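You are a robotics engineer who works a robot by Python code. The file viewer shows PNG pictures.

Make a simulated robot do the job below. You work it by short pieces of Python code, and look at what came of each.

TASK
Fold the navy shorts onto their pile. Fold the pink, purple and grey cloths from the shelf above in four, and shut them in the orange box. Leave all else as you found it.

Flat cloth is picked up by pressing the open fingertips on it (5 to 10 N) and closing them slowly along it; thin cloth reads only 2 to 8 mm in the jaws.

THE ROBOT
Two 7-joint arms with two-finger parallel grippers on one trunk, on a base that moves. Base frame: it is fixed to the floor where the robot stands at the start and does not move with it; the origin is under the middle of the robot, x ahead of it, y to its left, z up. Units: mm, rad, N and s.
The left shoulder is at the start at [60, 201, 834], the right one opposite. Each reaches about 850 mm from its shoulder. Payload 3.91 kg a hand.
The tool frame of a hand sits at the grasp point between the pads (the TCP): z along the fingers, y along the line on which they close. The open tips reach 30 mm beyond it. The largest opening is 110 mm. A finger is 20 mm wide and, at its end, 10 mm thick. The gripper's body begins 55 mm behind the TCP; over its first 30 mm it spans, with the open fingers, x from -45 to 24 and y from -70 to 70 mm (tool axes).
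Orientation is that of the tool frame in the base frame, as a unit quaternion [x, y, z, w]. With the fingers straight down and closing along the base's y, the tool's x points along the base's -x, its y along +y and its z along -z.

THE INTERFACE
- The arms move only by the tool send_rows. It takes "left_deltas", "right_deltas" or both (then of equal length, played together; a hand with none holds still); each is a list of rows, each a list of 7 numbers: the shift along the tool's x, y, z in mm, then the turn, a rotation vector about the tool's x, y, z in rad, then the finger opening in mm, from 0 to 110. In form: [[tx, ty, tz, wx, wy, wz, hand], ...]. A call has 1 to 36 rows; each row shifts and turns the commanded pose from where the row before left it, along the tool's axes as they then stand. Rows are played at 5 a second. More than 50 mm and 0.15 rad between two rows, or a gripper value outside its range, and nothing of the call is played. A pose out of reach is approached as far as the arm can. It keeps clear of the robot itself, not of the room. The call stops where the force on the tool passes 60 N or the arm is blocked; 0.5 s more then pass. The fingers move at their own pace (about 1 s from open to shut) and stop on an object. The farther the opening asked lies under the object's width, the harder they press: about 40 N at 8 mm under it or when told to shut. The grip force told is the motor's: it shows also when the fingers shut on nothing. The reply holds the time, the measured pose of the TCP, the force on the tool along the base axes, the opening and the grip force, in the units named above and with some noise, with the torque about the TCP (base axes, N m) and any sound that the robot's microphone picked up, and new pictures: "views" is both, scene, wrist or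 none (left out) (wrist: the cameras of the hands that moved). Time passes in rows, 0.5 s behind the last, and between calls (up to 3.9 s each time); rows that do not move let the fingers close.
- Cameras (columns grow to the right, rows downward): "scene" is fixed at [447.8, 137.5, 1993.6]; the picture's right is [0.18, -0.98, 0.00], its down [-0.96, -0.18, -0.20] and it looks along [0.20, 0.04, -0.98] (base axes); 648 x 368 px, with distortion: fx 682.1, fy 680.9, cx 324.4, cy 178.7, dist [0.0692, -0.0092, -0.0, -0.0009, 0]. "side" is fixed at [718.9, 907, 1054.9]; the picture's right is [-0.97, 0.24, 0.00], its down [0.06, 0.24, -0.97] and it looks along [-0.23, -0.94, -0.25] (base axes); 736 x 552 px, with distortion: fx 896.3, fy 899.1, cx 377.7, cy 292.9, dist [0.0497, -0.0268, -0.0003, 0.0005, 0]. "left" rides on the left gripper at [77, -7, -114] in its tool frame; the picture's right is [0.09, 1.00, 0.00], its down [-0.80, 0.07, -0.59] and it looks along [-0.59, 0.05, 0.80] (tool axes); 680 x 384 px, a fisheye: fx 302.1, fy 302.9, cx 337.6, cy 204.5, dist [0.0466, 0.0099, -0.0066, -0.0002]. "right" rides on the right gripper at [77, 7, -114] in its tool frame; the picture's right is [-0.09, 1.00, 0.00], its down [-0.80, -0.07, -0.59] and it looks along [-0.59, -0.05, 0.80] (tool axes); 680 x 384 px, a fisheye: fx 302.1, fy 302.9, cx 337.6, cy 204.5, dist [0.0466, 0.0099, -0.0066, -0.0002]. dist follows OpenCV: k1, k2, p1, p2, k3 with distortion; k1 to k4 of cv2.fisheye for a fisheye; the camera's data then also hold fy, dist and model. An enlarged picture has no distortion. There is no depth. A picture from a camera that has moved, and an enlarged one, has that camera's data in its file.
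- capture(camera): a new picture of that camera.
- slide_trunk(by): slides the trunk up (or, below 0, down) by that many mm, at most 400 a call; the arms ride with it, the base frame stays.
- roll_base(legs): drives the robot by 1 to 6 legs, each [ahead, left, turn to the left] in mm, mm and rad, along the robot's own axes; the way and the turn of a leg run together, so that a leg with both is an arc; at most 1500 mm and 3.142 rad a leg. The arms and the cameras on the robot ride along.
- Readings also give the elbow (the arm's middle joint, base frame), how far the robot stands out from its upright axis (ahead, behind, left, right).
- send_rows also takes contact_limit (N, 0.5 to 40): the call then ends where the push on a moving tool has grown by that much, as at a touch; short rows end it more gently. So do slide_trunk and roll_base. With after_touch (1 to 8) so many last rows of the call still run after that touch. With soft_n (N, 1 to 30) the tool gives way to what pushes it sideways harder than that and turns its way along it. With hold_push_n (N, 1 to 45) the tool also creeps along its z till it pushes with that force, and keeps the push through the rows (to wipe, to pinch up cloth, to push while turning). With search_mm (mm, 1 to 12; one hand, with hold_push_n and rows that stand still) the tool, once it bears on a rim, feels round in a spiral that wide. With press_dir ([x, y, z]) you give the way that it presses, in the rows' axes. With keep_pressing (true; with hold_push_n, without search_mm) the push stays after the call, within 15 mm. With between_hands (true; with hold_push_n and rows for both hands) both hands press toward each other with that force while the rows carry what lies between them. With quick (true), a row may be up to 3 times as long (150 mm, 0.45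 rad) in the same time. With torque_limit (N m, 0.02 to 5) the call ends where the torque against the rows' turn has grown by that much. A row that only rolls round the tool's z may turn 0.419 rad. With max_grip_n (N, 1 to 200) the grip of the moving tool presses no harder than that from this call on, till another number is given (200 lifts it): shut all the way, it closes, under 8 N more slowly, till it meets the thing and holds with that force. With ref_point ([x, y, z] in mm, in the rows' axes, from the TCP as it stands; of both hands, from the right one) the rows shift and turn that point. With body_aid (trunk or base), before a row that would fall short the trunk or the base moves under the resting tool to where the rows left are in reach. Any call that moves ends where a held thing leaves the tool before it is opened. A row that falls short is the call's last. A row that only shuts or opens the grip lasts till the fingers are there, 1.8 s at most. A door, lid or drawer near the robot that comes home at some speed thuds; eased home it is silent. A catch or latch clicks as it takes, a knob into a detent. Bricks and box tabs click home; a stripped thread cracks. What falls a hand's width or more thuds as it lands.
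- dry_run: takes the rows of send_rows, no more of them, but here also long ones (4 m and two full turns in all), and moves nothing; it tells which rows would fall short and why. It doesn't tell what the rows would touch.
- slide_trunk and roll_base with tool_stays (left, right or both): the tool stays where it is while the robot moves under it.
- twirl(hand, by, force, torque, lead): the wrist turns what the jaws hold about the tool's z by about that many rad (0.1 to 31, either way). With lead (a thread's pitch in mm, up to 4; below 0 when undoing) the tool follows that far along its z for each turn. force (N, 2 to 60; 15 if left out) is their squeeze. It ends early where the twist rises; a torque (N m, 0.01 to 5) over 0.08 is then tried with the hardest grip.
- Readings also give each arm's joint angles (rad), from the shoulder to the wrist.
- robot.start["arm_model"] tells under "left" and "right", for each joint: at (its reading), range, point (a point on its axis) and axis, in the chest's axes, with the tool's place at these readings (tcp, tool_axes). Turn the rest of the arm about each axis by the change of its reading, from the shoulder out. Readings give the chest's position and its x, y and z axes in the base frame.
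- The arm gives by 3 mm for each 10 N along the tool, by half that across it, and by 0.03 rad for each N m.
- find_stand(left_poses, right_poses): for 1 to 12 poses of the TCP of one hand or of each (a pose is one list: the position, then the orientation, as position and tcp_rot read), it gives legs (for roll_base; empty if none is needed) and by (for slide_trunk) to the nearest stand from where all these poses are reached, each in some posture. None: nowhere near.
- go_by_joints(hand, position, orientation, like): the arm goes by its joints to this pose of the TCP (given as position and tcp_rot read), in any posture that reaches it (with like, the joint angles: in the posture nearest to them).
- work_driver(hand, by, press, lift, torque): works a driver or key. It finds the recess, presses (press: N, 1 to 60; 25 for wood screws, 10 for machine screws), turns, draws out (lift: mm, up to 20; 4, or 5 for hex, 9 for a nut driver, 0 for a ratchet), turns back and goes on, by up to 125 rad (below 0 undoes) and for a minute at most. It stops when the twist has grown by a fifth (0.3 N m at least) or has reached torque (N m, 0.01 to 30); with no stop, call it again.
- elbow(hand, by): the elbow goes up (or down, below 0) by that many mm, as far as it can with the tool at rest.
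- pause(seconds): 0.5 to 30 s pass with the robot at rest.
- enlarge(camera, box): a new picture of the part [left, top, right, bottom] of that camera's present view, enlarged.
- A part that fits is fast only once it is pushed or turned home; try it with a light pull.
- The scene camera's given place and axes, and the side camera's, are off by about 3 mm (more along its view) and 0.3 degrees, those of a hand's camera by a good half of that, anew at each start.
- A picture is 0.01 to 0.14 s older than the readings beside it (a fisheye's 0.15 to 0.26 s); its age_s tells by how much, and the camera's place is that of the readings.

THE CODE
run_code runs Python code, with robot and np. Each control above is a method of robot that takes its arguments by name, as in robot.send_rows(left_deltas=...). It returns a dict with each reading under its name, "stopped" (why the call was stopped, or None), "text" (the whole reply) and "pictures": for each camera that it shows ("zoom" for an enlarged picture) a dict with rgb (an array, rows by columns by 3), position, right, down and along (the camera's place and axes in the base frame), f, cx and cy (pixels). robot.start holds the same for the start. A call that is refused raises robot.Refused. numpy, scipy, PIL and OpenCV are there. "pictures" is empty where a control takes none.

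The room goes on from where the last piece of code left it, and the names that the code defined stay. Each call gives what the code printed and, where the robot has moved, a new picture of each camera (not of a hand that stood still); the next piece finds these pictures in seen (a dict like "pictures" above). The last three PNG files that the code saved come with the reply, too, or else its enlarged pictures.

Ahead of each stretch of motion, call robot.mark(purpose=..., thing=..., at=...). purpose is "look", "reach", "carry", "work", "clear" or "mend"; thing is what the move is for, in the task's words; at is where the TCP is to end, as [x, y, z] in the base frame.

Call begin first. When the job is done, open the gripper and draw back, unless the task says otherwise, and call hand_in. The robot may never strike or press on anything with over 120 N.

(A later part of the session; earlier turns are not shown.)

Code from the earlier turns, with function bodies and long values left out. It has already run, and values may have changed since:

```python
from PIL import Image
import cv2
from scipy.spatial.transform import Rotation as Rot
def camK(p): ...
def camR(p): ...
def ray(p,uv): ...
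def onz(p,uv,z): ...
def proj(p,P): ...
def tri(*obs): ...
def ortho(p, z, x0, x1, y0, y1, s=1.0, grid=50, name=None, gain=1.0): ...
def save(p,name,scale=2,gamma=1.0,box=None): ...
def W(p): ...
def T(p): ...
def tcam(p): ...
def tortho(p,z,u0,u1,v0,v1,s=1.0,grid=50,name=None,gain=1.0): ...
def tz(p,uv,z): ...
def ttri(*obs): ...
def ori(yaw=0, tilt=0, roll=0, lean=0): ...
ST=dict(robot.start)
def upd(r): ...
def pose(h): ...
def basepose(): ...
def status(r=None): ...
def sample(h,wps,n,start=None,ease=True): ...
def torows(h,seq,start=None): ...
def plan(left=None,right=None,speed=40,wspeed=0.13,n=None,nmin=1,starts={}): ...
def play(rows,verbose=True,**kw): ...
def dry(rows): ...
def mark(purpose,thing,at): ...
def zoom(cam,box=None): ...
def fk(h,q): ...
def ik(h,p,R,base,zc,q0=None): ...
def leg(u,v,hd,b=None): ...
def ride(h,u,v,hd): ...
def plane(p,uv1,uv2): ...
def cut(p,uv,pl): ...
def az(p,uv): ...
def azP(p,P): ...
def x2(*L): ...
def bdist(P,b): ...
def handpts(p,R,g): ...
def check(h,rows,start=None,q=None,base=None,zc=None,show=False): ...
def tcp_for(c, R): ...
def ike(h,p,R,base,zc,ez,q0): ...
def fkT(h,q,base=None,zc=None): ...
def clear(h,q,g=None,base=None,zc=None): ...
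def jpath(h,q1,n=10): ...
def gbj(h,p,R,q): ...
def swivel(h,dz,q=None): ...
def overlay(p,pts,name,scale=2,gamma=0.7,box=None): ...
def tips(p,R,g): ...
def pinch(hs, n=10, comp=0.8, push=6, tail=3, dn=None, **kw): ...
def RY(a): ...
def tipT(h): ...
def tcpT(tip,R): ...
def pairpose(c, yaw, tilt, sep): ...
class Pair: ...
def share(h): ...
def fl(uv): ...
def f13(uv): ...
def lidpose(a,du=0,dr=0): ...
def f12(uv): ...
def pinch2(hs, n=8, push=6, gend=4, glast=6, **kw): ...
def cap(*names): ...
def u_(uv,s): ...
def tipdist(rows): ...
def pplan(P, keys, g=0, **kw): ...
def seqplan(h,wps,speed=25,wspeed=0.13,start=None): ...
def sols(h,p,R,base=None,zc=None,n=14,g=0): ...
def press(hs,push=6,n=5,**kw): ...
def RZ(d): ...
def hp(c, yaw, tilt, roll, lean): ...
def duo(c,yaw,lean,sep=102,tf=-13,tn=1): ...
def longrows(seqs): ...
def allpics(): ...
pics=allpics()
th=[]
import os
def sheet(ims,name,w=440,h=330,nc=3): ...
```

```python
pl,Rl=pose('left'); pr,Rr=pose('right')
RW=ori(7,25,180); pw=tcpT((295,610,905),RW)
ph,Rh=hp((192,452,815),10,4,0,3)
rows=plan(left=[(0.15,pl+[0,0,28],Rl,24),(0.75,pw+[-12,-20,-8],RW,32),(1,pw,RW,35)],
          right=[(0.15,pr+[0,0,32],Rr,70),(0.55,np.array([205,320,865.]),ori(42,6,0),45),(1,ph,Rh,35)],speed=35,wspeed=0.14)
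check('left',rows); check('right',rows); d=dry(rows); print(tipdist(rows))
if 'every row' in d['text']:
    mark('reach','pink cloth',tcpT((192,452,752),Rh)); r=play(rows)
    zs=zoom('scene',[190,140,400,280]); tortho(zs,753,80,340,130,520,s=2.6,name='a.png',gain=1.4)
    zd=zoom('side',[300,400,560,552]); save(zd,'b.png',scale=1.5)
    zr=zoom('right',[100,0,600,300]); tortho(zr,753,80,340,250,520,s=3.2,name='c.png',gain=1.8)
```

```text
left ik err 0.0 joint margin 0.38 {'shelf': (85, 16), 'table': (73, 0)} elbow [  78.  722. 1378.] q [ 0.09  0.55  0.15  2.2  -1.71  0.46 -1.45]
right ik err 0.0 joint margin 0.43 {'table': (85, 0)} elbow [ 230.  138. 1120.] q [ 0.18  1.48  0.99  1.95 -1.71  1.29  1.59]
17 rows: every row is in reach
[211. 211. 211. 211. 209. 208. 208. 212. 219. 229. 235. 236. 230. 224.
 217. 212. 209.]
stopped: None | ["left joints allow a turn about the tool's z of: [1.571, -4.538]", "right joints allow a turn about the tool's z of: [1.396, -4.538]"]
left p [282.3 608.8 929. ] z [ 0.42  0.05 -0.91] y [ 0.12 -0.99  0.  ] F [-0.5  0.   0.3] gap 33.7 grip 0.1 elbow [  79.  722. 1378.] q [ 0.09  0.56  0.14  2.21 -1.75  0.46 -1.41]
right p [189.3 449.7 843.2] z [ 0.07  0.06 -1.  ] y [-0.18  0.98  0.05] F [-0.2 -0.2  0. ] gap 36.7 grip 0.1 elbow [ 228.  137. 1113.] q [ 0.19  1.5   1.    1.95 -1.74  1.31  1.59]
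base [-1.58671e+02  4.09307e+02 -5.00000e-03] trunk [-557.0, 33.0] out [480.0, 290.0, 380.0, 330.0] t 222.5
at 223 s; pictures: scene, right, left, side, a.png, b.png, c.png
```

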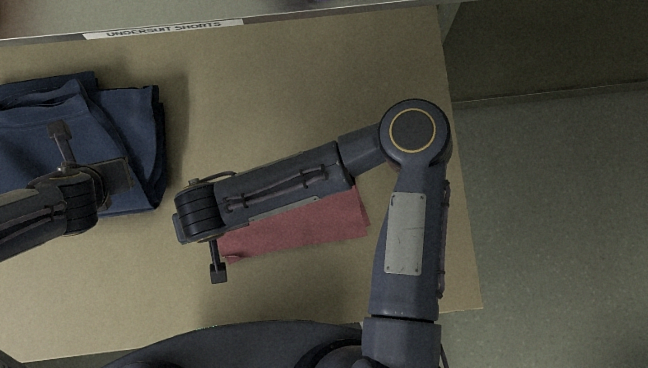

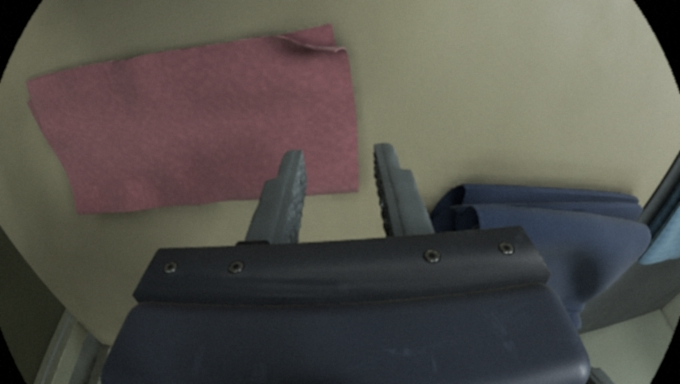

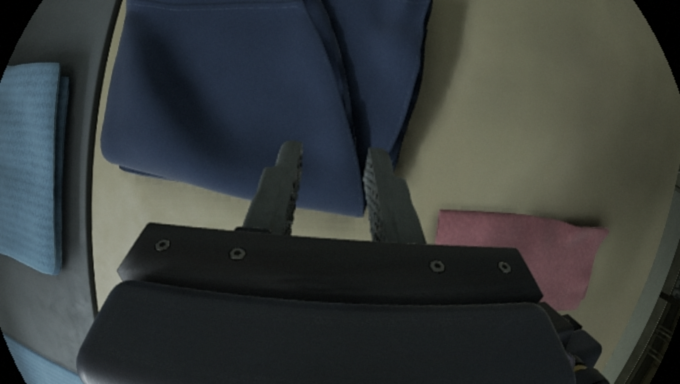

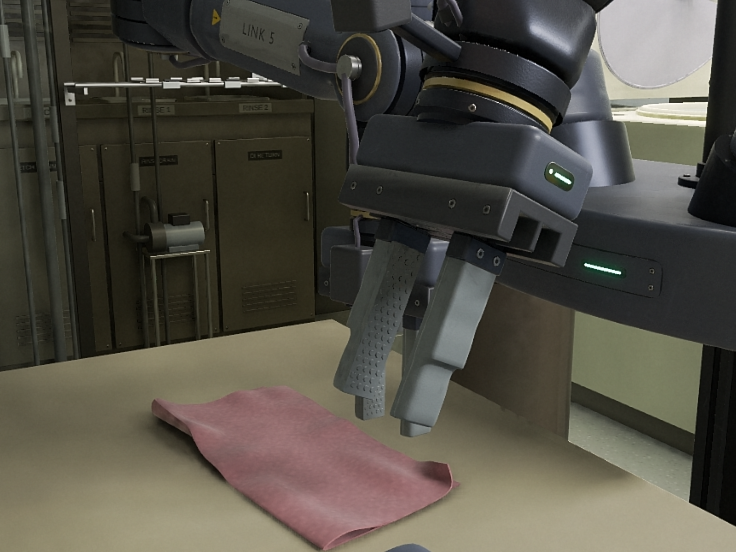

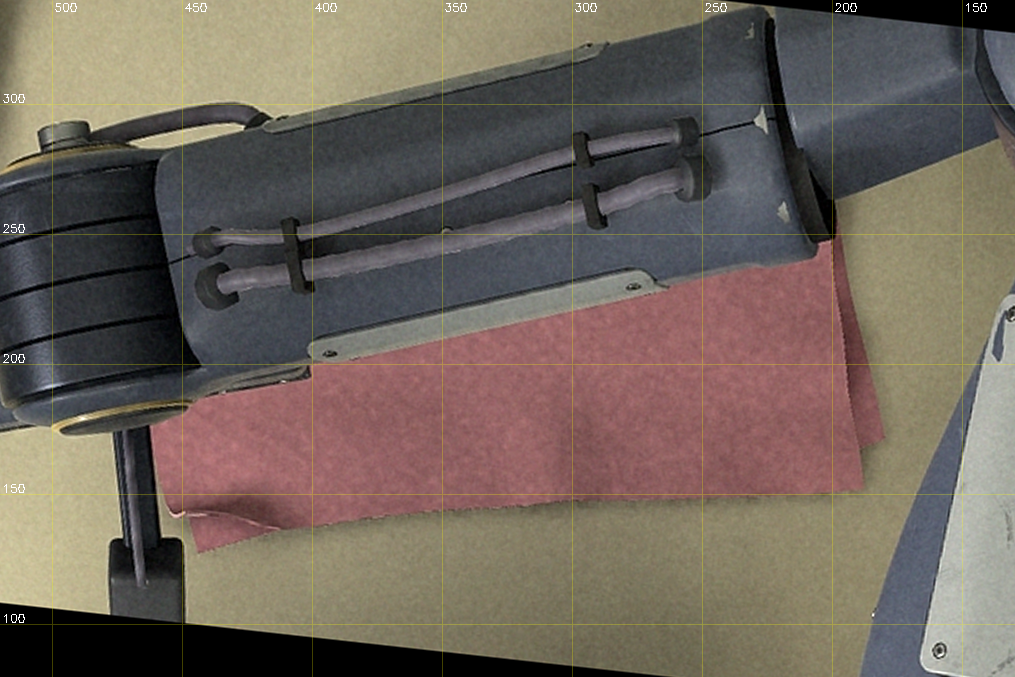

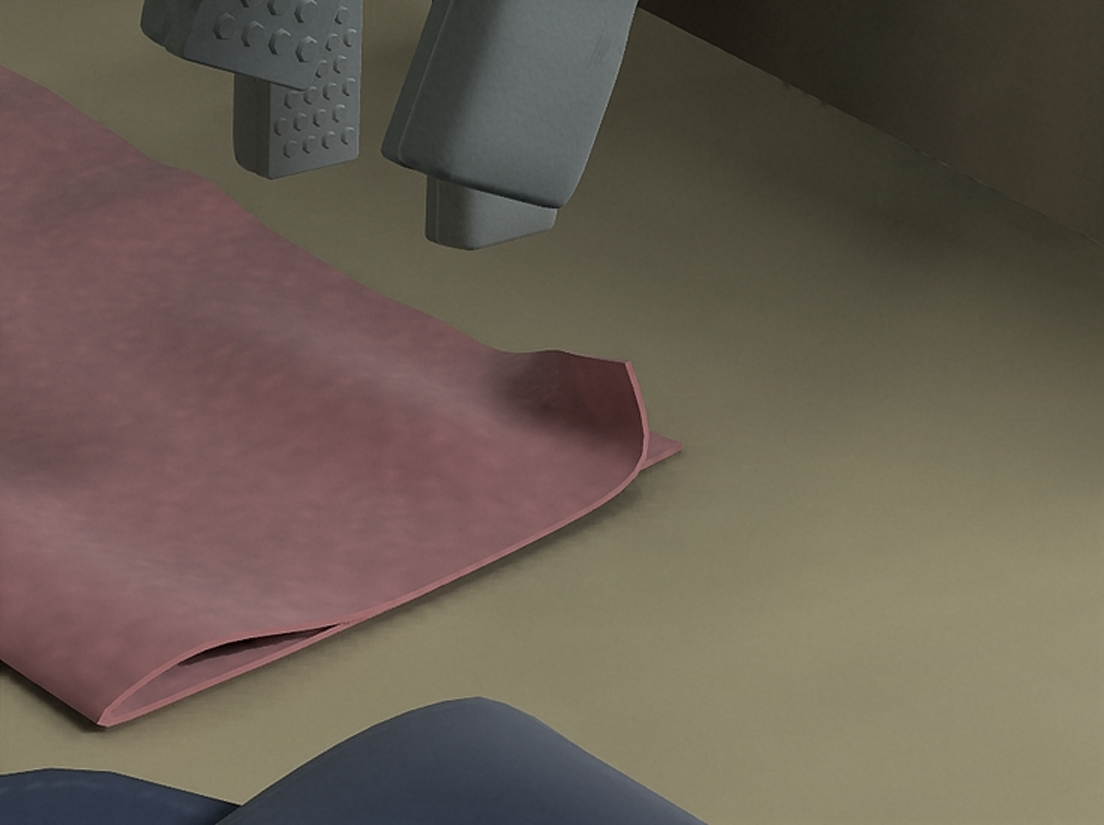

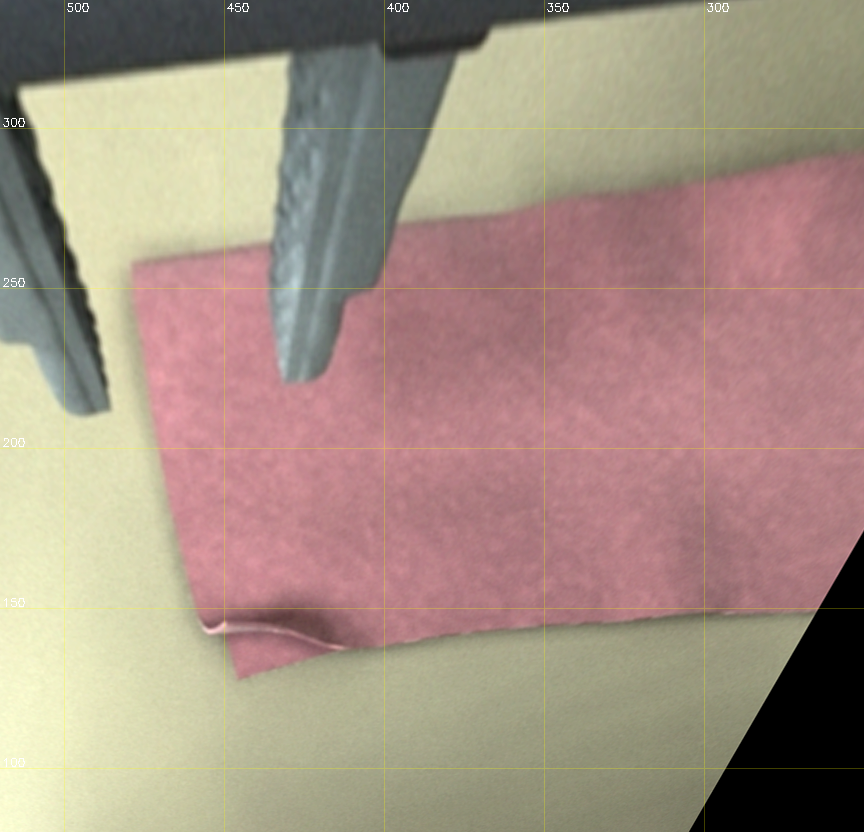

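```python
pe,Re=hp((195,457.5,754),11.5,4,0,-3)
rows=plan(right=[(1,pe,Re,32)],speed=20,nmin=5)
r=play(rows,verbose=False)
r=press(['right'],push=6,n=6); share('right')
zr=zoom('right',[220,40,460,230]); save(zr,'a.png',scale=1.3,gamma=0.6)
zd=zoom('side',[300,400,560,552]); save(zd,'b.png',scale=1.5)
```

```text
stopped: None | ["right joints allow a turn about the tool's z of: [1.571, -4.538]"]
left p [282.3 608.7 929.1] z [ 0.42  0.05 -0.91] y [ 0.12 -0.99  0.  ] F [-0.4  0.   0.4] gap 33.7 grip 0.0 elbow [  79.  722. 1378.] q [ 0.09  0.56  0.14  2.21 -1.75  0.46 -1.41]
right p [192.4 458.6 781.7] z [ 0.08 -0.04 -1.  ] y [-0.19  0.98 -0.05] F [0.5 0.5 4.6] gap 33.7 grip 0.1 elbow [ 234.  175. 1083.] q [ 0.12  1.62  0.87  1.82 -1.83  1.31  1.59]
base [-1.58671e+02  4.09307e+02 -5.00000e-03] trunk [-557.0, 33.0] out [480.0, 290.0, 380.0, 300.0] t 225.3
right load offset along y -9.7 tips z [np.float64(752.0), np.float64(749.8)]
at 225 s; pictures: scene, right, side, a.png, b.png
```

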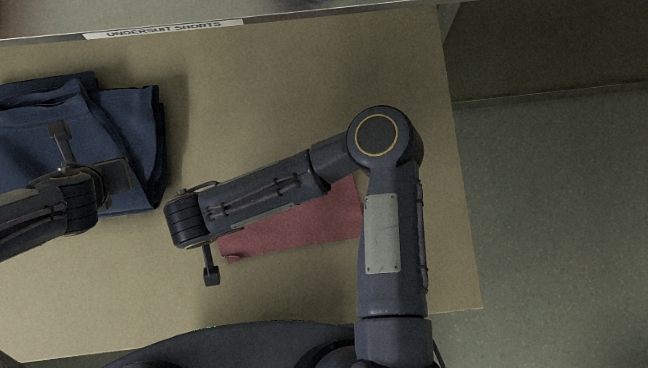

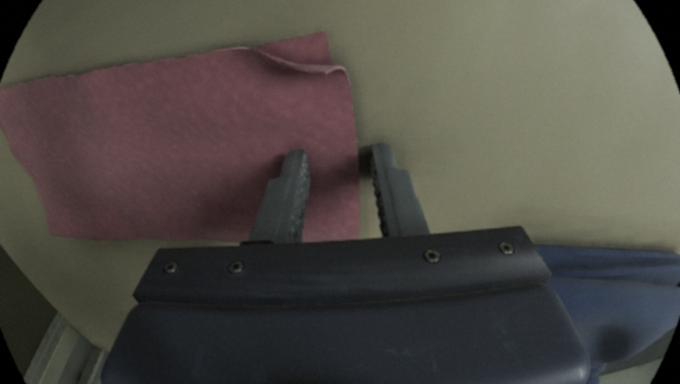

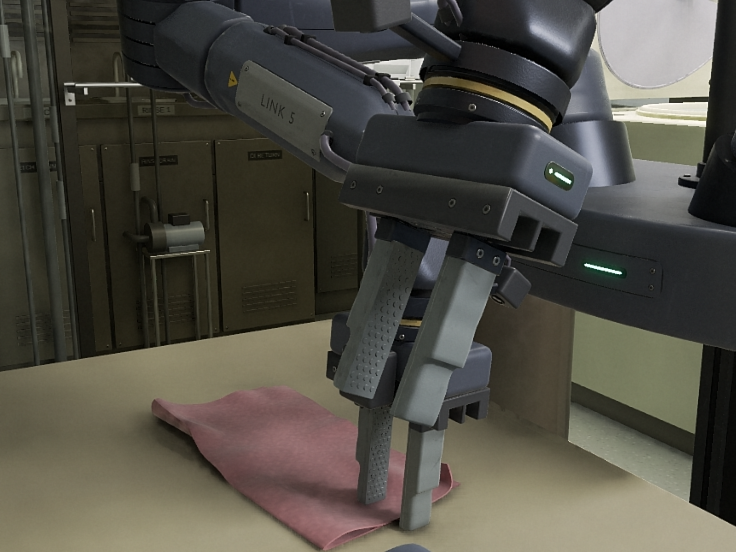

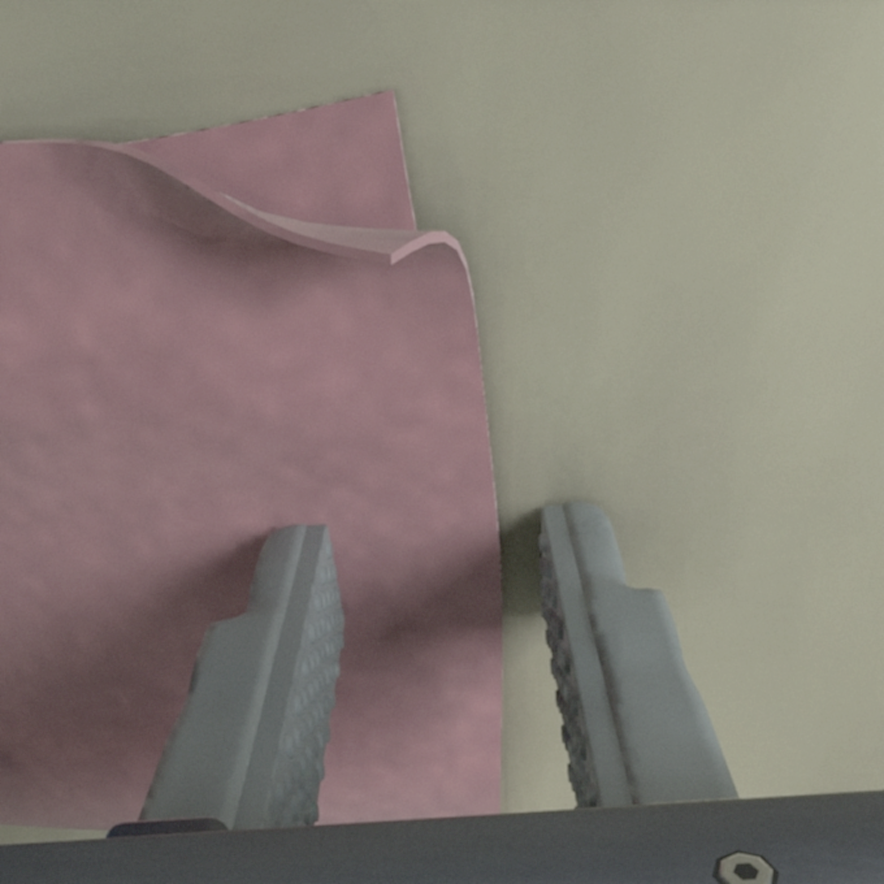

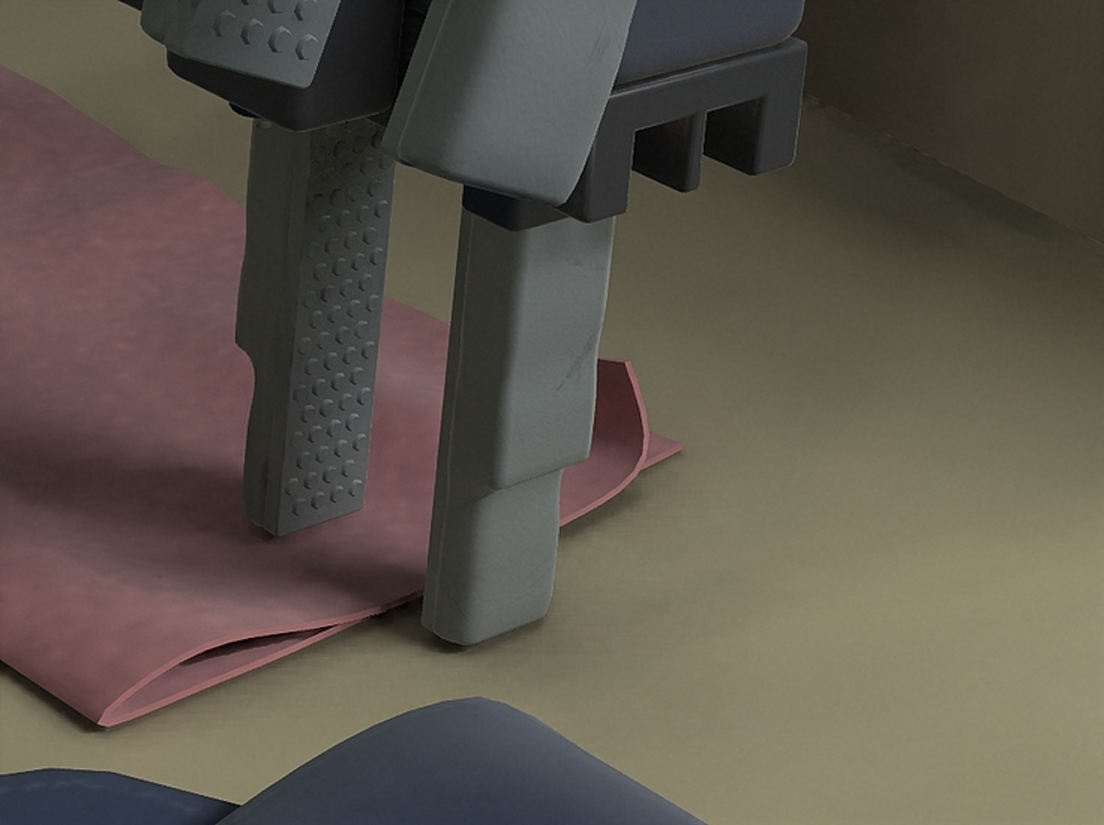

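```python
def pinch3(h,sg,th=2.5,cap_=7,n=8,push=6,gend=4,glast=7,comp=1,wait=3):
    # the finger on side sg of tool y stays on the cloth (th thick); the other slides in on the surface
    p0,R0=pose(h); g0=ST[h+'_finger_gap']; anchor=p0+R0.apply([0,sg*g0/2,30]); seq=[]
    a0=np.arcsin(sg*R0.as_matrix()[2,1]); 
    for i in range(n+wait):
        f=min(1,i/n); g=g0+(gend-g0)*f; gg=g0+(gend-g0)*f*comp
        a=max(0,min(np.radians(cap_),np.arcsin(min(0.9,th/(g+10))))-a0)
        R=R0*Rot.from_rotvec([-sg*a,0,0]); gc=max(glast,g0+(glast-g0)*(i+1)/n)
        seq.append((anchor-R.apply([0,sg*gg/2,30]),R,gc))
    seq+=[(seq[-1][0],seq[-1][1],0)]
    print('tilt from',np.degrees(a0).round(1),'to',np.degrees(np.arcsin(sg*seq[-1][1].as_matrix()[2,1])).round(1))
    return play({h:torows(h,seq)},hold_push_n=push,press_dir=[float(x) for x in R0.inv().apply([0,0,-1])])
mark('work','pink cloth',pose('right')[0]+[3,-14,0])
r=pinch3('right',-1,th=2.6,cap_=6.5)
zr=zoom('right',[220,40,460,230]); save(zr,'a.png',scale=1.3,gamma=0.6)
zd=zoom('side',[300,400,560,552]); save(zd,'b.png',scale=1.5)
```

```text
tilt from 2.9 to 6.5
stopped: None | ["right joints allow a turn about the tool's z of: [1.571, -4.538]"]
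left p [282.2 608.6 929.3] z [ 0.42  0.05 -0.91] y [ 0.12 -0.99  0.  ] F [-0.4  0.1  0.4] gap 33.7 grip 0.0 elbow [  79.  722. 1378.] q [ 0.09  0.55  0.14  2.21 -1.75  0.46 -1.41]
right p [195.5 445.9 786.4] z [ 0.09 -0.1  -0.99] y [-0.19  0.97 -0.12] F [ 0.1 -1.1  5.3] gap 2.4 grip 13.8 elbow [ 235.  179. 1095.] q [ 0.09  1.6   0.85  1.83 -1.8   1.35  1.6 ]
base [-1.58671e+02  4.09307e+02 -5.00000e-03] trunk [-557.0, 33.0] out [480.0, 290.0, 380.0, 300.0] t 232.7
at 233 s; pictures: scene, right, side, a.png, b.png
```

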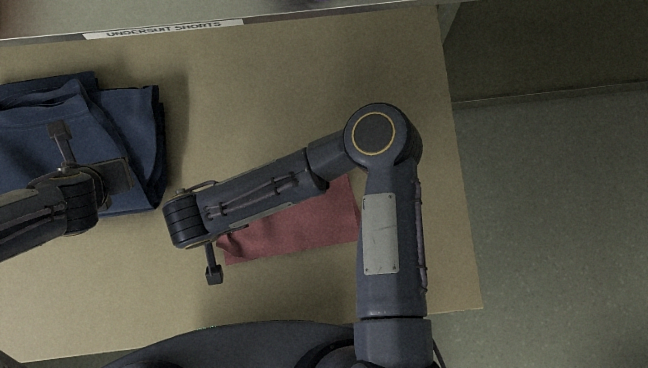

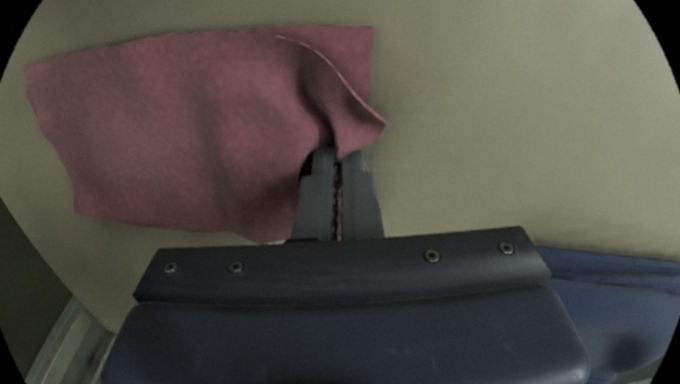

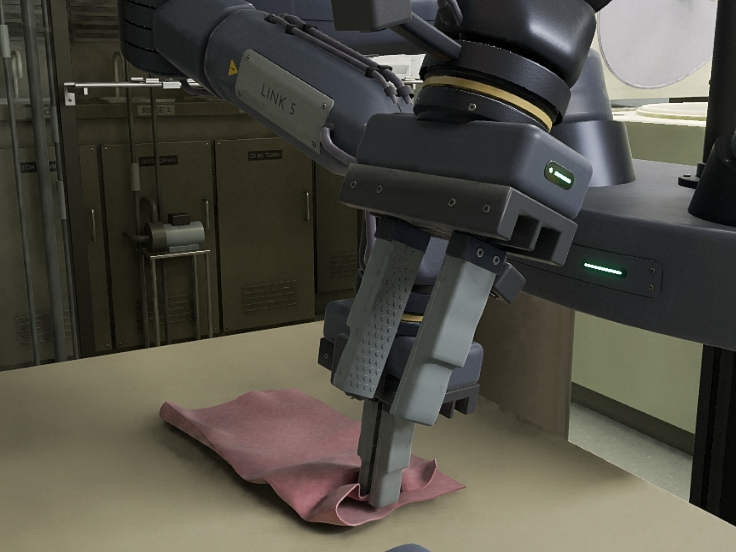

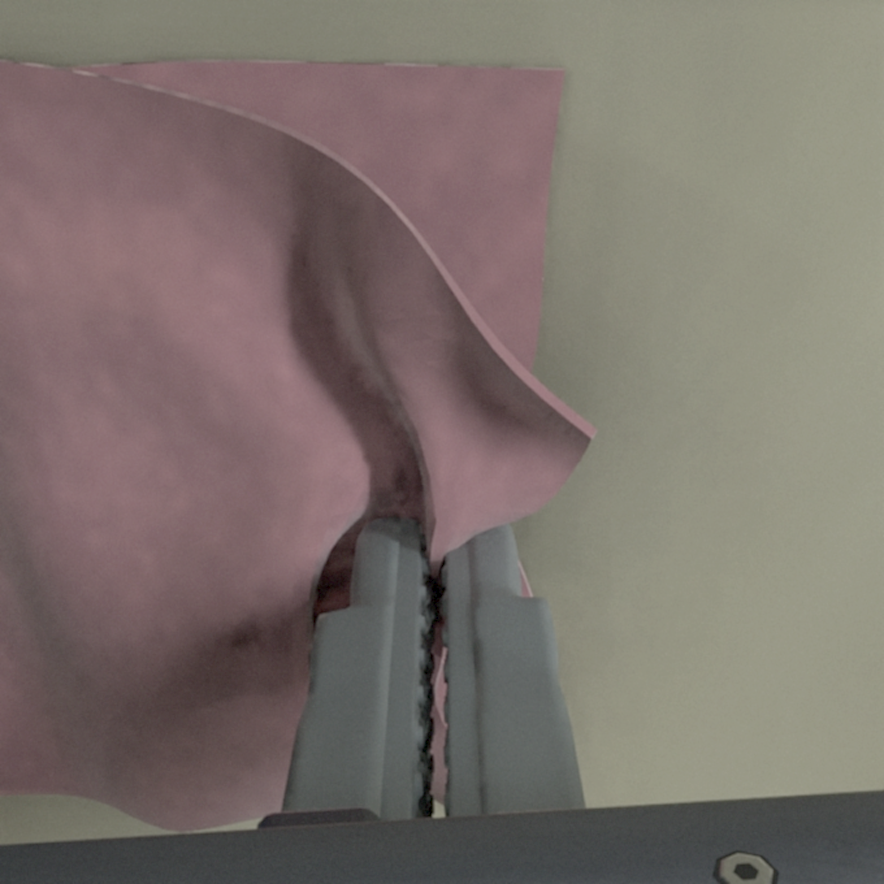

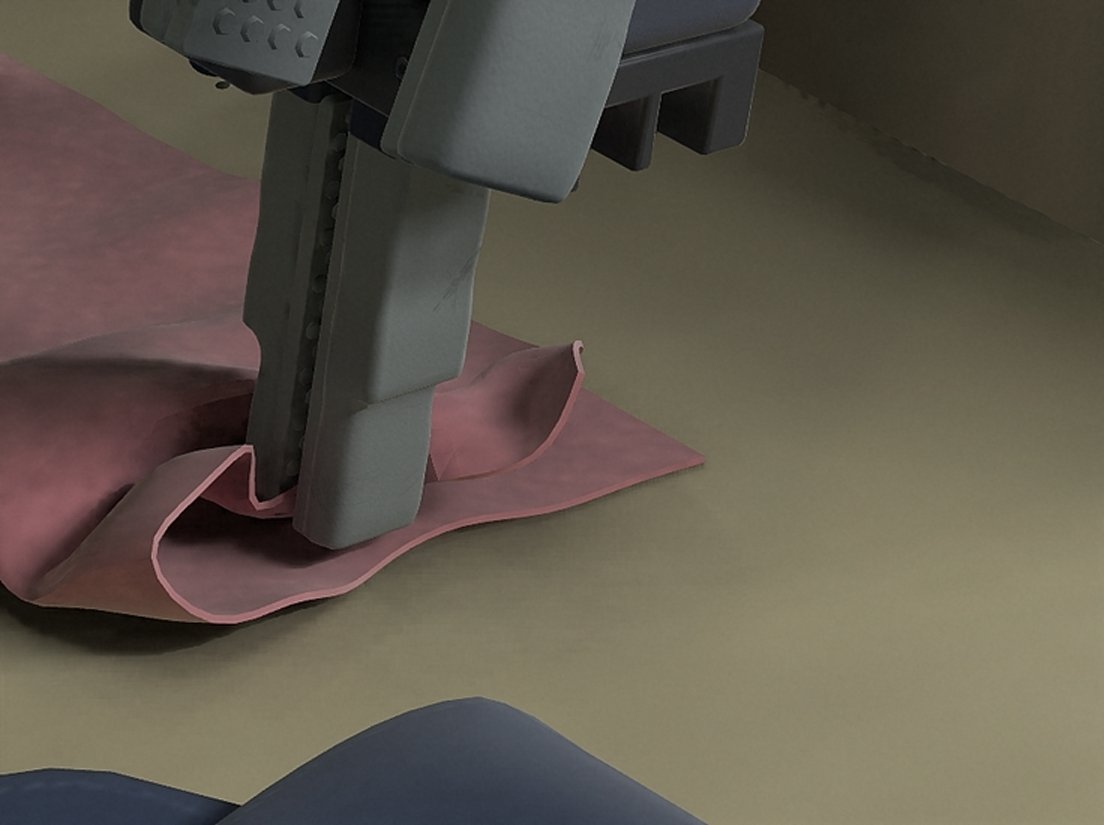

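```python
pr,Rr=pose('right')
p1,R1=hp((190,476,785),11.5,4,0,-20)
rows=plan(right=[(0.35,pr+[-1,7,12],Rr,0),(1,p1,R1,0)],speed=9,wspeed=0.07)
check('right',rows); d=dry(rows)
if 'every row' in d['text']:
    mark('mend','pink cloth',p1); r=play(rows)
    zr=zoom('right',[0,0,480,300]); save(zr,'a.png',scale=1.3,gamma=0.6)
    zd=zoom('side',[130,330,560,552]); save(zd,'b.png',scale=1.5)
```

```text
right ik err 0.0 joint margin 0.42 {'table': (86, 0)} elbow [ 232.  268. 1113.] q [-0.17  1.64  0.87  1.64 -1.65  1.57  1.62]
9 rows: every row is in reach
stopped: None | ["right joints allow a turn about the tool's z of: [1.396, -4.538]"]
left p [282.3 609.  929.3] z [ 0.42  0.05 -0.91] y [ 0.12 -0.99  0.  ] F [-0.3  0.1  0.3] gap 33.7 grip 0.1 elbow [  78.  721. 1378.] q [ 0.09  0.55  0.14  2.21 -1.74  0.46 -1.42]
right p [185.5 486.2 811.6] z [ 0.13 -0.32 -0.94] y [-0.19  0.92 -0.34] F [-0.6  0.1  0. ] gap 2.4 grip 13.3 elbow [ 231.  268. 1112.] q [-0.18  1.64  0.87  1.65 -1.65  1.57  1.62]
base [-1.58700e+02  4.09212e+02 -5.00000e-03] trunk [-557.0, 33.0] out [480.0, 290.0, 380.0, 290.0] t 234.9
at 235 s; pictures: scene, right, side, a.png, b.png
```

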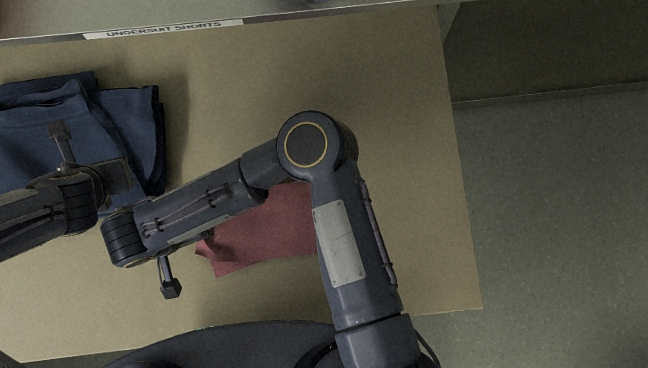

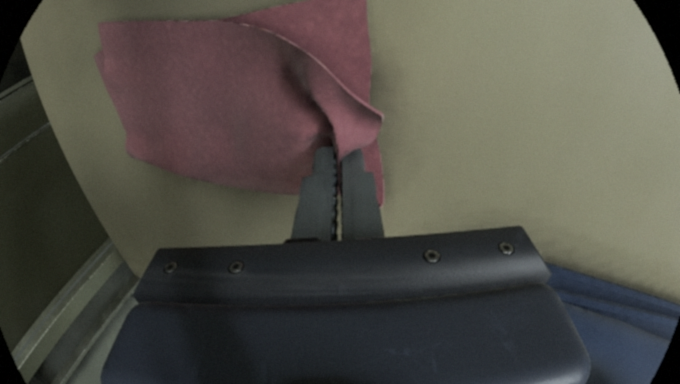

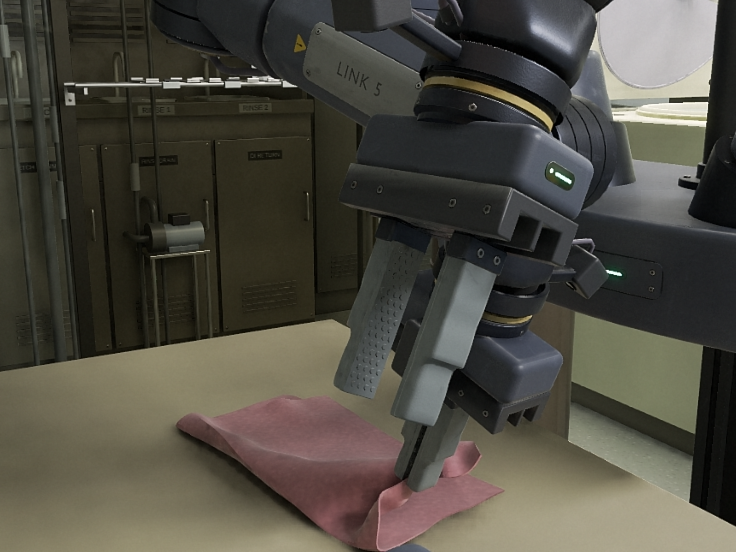

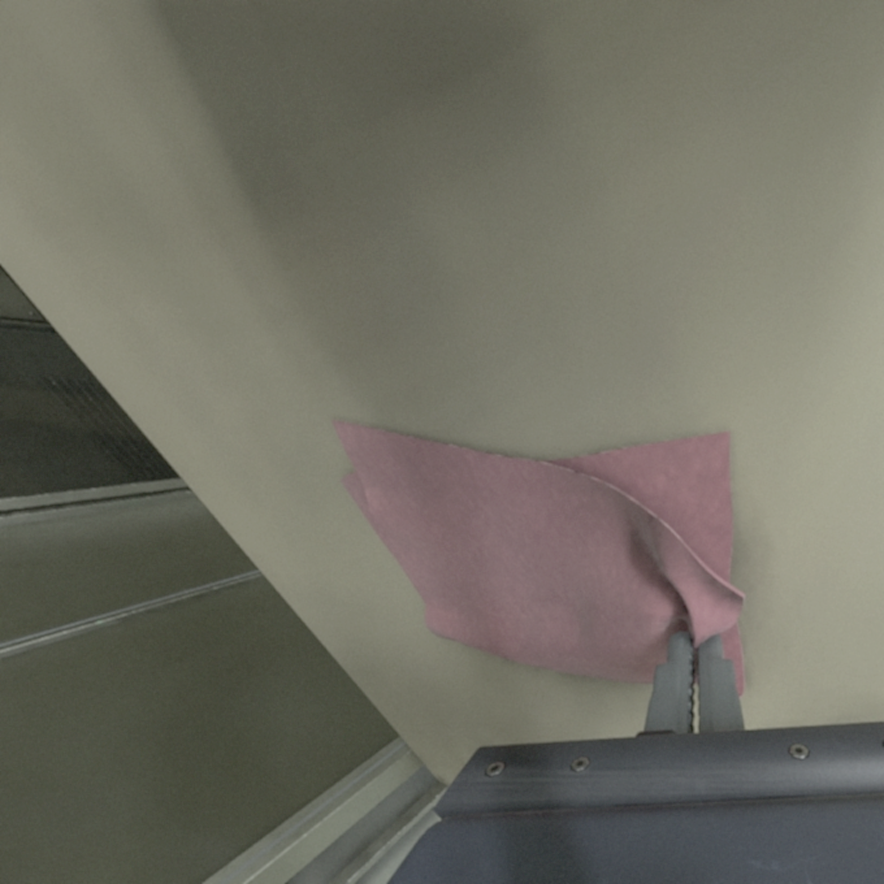

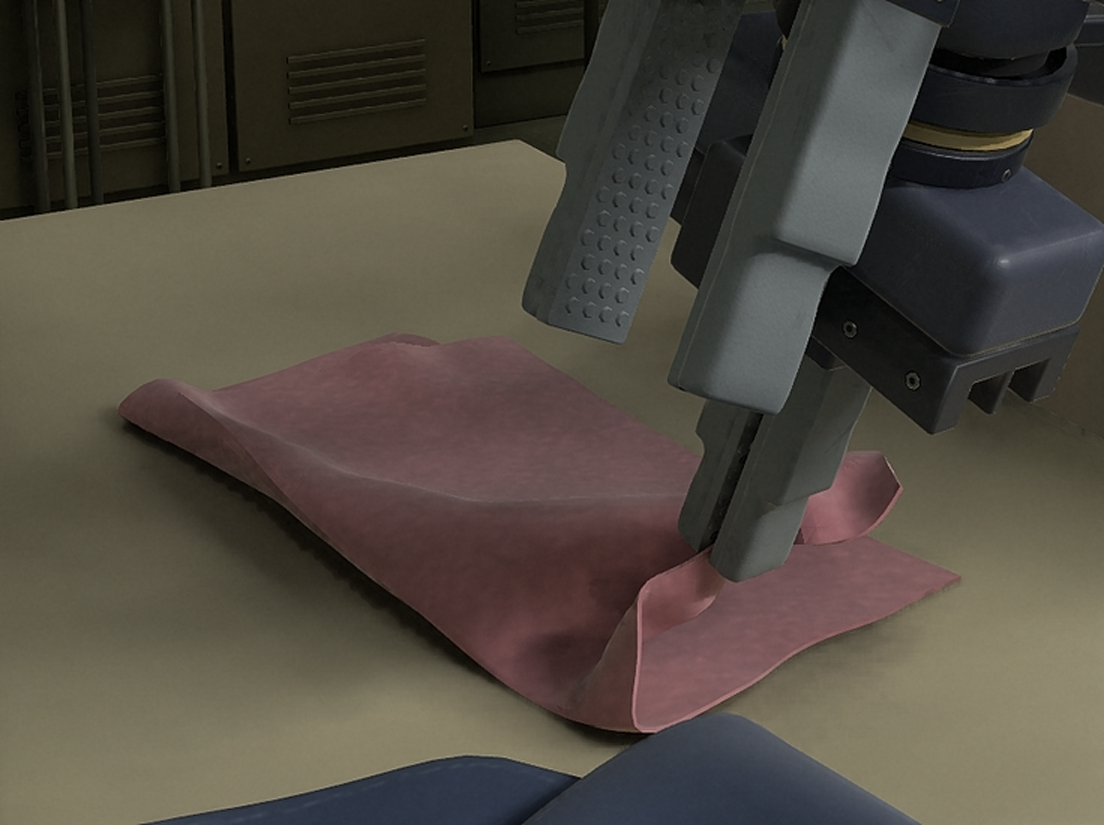

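```python
p1,R1=hp((186,482,766),11.5,4,0,-20)
p2,R2=hp((185,490,768),11.5,4,0,-20)
p3,R3=hp((187,490,822),11.5,4,0,-6)
rows=seqplan('right',[(p1,R1,0),(None,22),[(0.3,p2,R2,22),(1,p3,R3,22)]],speed=14)
check('right',rows); d=dry(rows)
if 'every row' in d['text']:
    mark('mend','pink cloth',p3); r=play(rows)
    zr=zoom('right',[0,0,480,300]); tortho(zr,753,60,340,200,540,s=3,name='a.png',gain=1.8)
    zd=zoom('side',[130,330,560,552]); save(zd,'b.png',scale=1.5)
```

```text
right ik err 0.0 joint margin 0.37 {'table': (77, 3)} elbow [ 237.  215. 1125.] q [-0.04  1.55  1.    1.79 -1.65  1.45  1.61]
13 rows: every row is in reach
stopped: None | ["right joints allow a turn about the tool's z of: [1.396, -4.538]"]
left p [282.2 608.9 929.2] z [ 0.42  0.05 -0.91] y [ 0.12 -0.99  0.  ] F [-0.2  0.2  0.2] gap 33.7 grip 0.2 elbow [  79.  722. 1378.] q [ 0.09  0.55  0.14  2.21 -1.75  0.46 -1.41]
right p [183.9 492.  851.5] z [ 0.09 -0.09 -0.99] y [-0.2   0.97 -0.11] F [-0.2  0.1 -0.3] gap 21.4 grip 0.0 elbow [ 235.  215. 1130.] q [-0.04  1.54  0.99  1.79 -1.65  1.44  1.62]
base [-1.58671e+02  4.09307e+02 -5.00000e-03] trunk [-557.0, 33.0] out [480.0, 290.0, 380.0, 290.0] t 238.3
at 238 s; pictures: scene, right, side, a.png, b.png
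```

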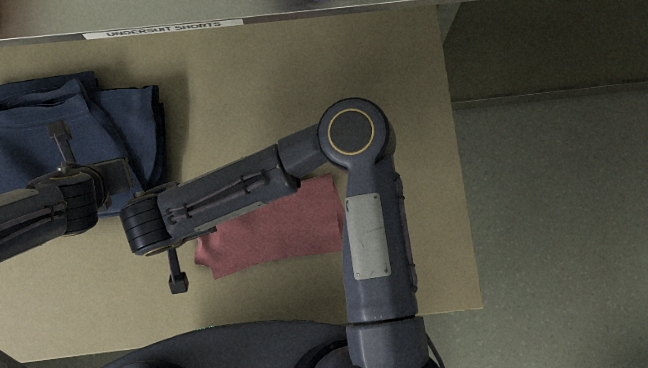

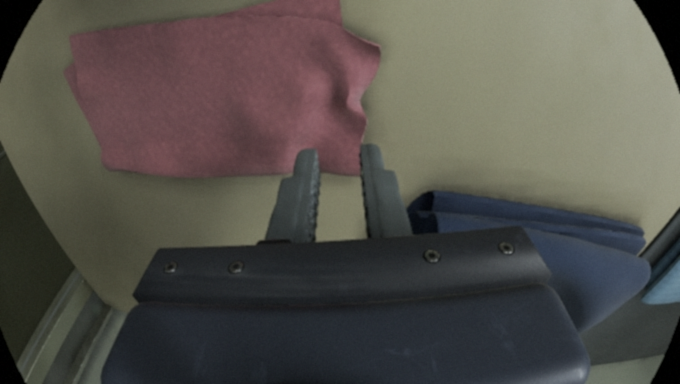

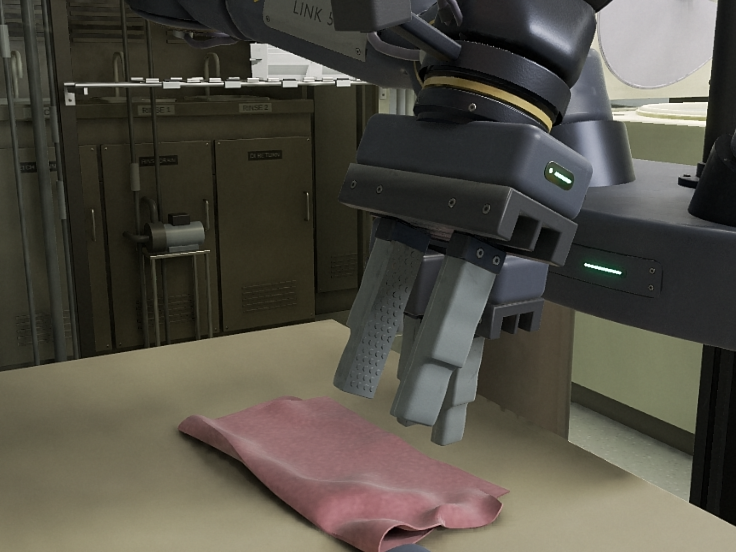

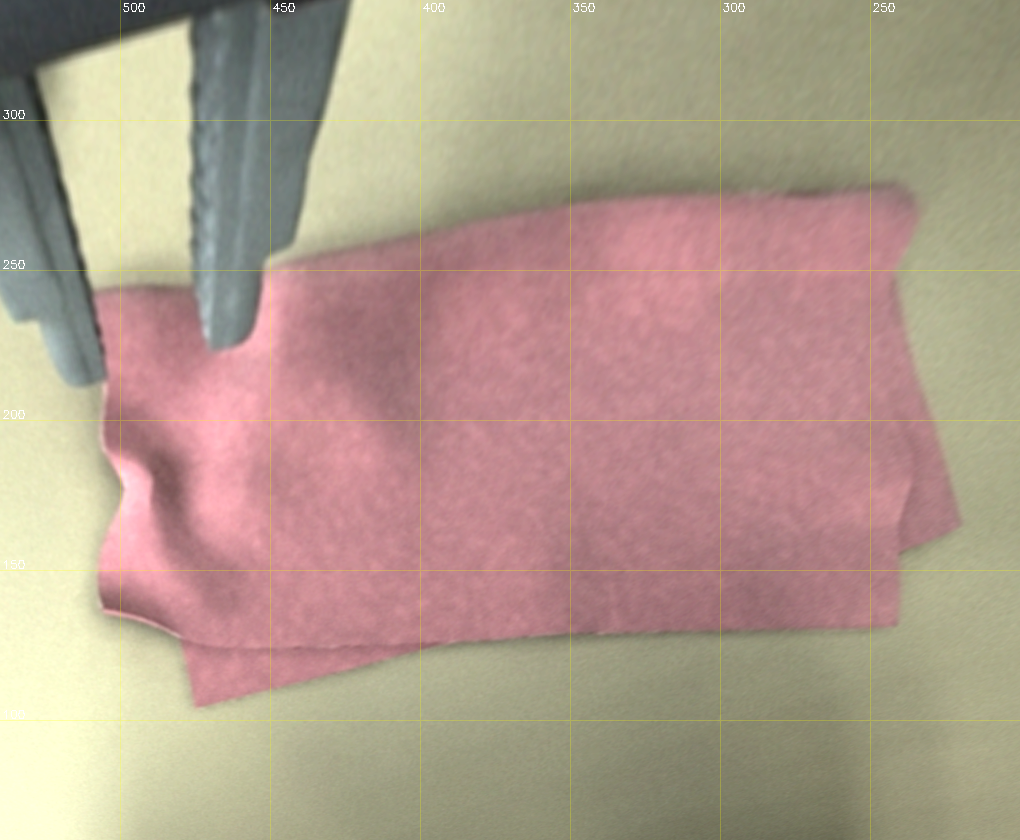

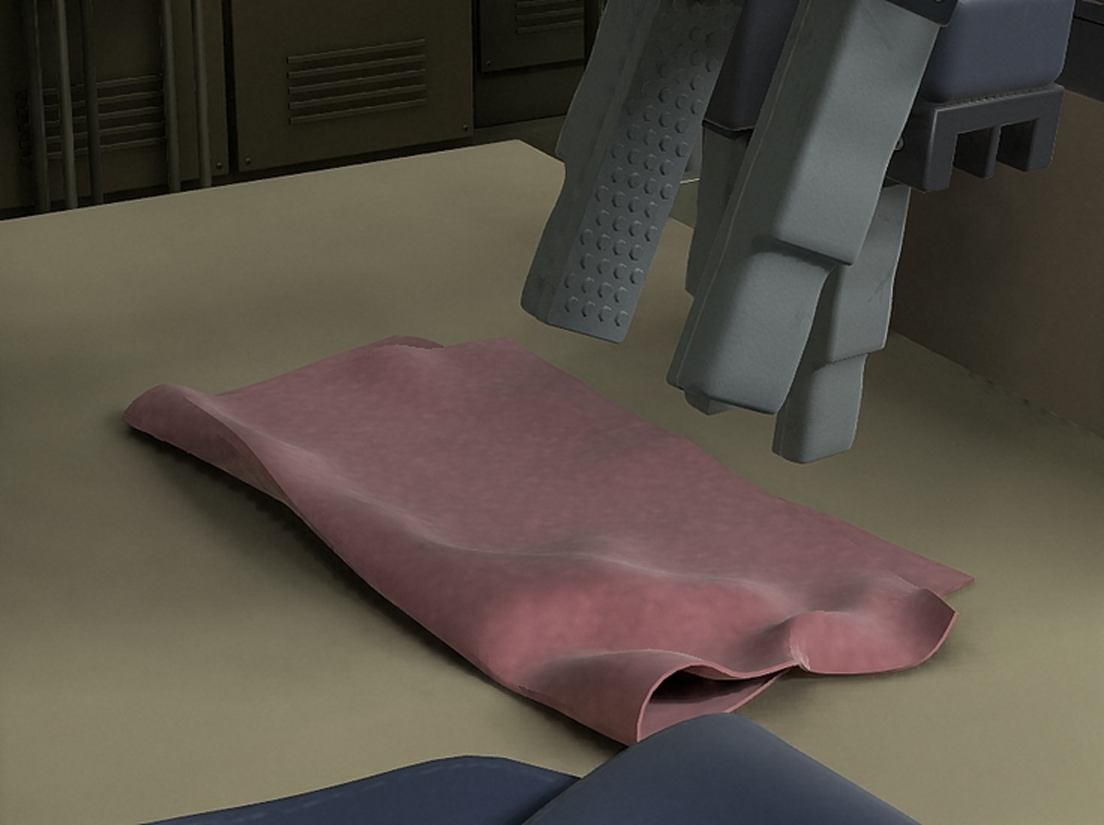

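```python
pl,Rl=pose('left'); pr,Rr=pose('right')
RL=ori(13,0,180); RR=ori(88,0,0)
cl=np.array([111,463,753.]); cr=np.array([138,256,753.])
rows=plan(left=[(0.3,pl+[-25,-5,-10],ori(9,16,180),10),(0.8,tcpT(cl+[4,8,45],RL),RL,0),(1,tcpT(cl+[0,0,2],RL),RL,0)],
          right=[(0.4,np.array([168,345,850.]),ori(45,2,0),5),(0.8,tcpT(cr+[2,4,35],RR),RR,0),(1,tcpT(cr+[0,0,2],RR),RR,0)],speed=34,wspeed=0.14)
check('left',rows); check('right',rows); d=dry(rows); print(tipdist(rows))
if 'every row' in d['text']:
    mark('mend','pink cloth',tcpT(cl,RL)); r=play(rows)
    zl=zoom('left',[150,0,680,300]); save(zl,'a.png',scale=1.3,gamma=0.6)
    zr=zoom('right',[150,0,530,300]); save(zr,'b.png',scale=1.3,gamma=0.6)
```

```text
left ik err 0.0 joint margin 0.32 {'shelf': (86, 1)} elbow [ 209.  598. 1254.] q [-0.19  1.18  0.22  2.24 -1.83  0.56 -0.72]
right ik err 0.0 joint margin 0.34 {} elbow [ 147.  -22. 1132.] q [ 0.7   1.28  0.72  2.28 -1.94  1.1   0.07]
19 rows: every row is in reach
[187. 201. 216. 231. 244. 257. 264. 261. 254. 245. 235. 227. 220. 215.
 212. 211. 209. 209. 209.]
stopped: None | ["left joints allow a turn about the tool's z of: [2.618, -2.094]", "right joints allow a turn about the tool's z of: [3.316, -4.363]"]
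left p [111.  463.8 784.4] z [ 0.  0. -1.] y [ 0.23 -0.97 -0.  ] F [-0.3  0.2  0.3] gap 0.0 grip 31.5 elbow [ 204.  586. 1261.] q [-0.23  1.17  0.18  2.25 -1.84  0.52 -0.68]
right p [137.8 255.9 783.7] z [-0.01  0.   -1.  ] y [-1.    0.04  0.01] F [0.  0.1 0.1] gap 0.0 grip 30.2 elbow [ 144.  -24. 1128.] q [ 0.7   1.29  0.73  2.28 -1.93  1.11  0.07]
base [-1.58671e+02  4.09307e+02 -5.00000e-03] trunk [-557.0, 33.0] out [440.0, 290.0, 290.0, 510.0] t 243.1
at 243 s; pictures: scene, right, left, side, a.png, b.png
```

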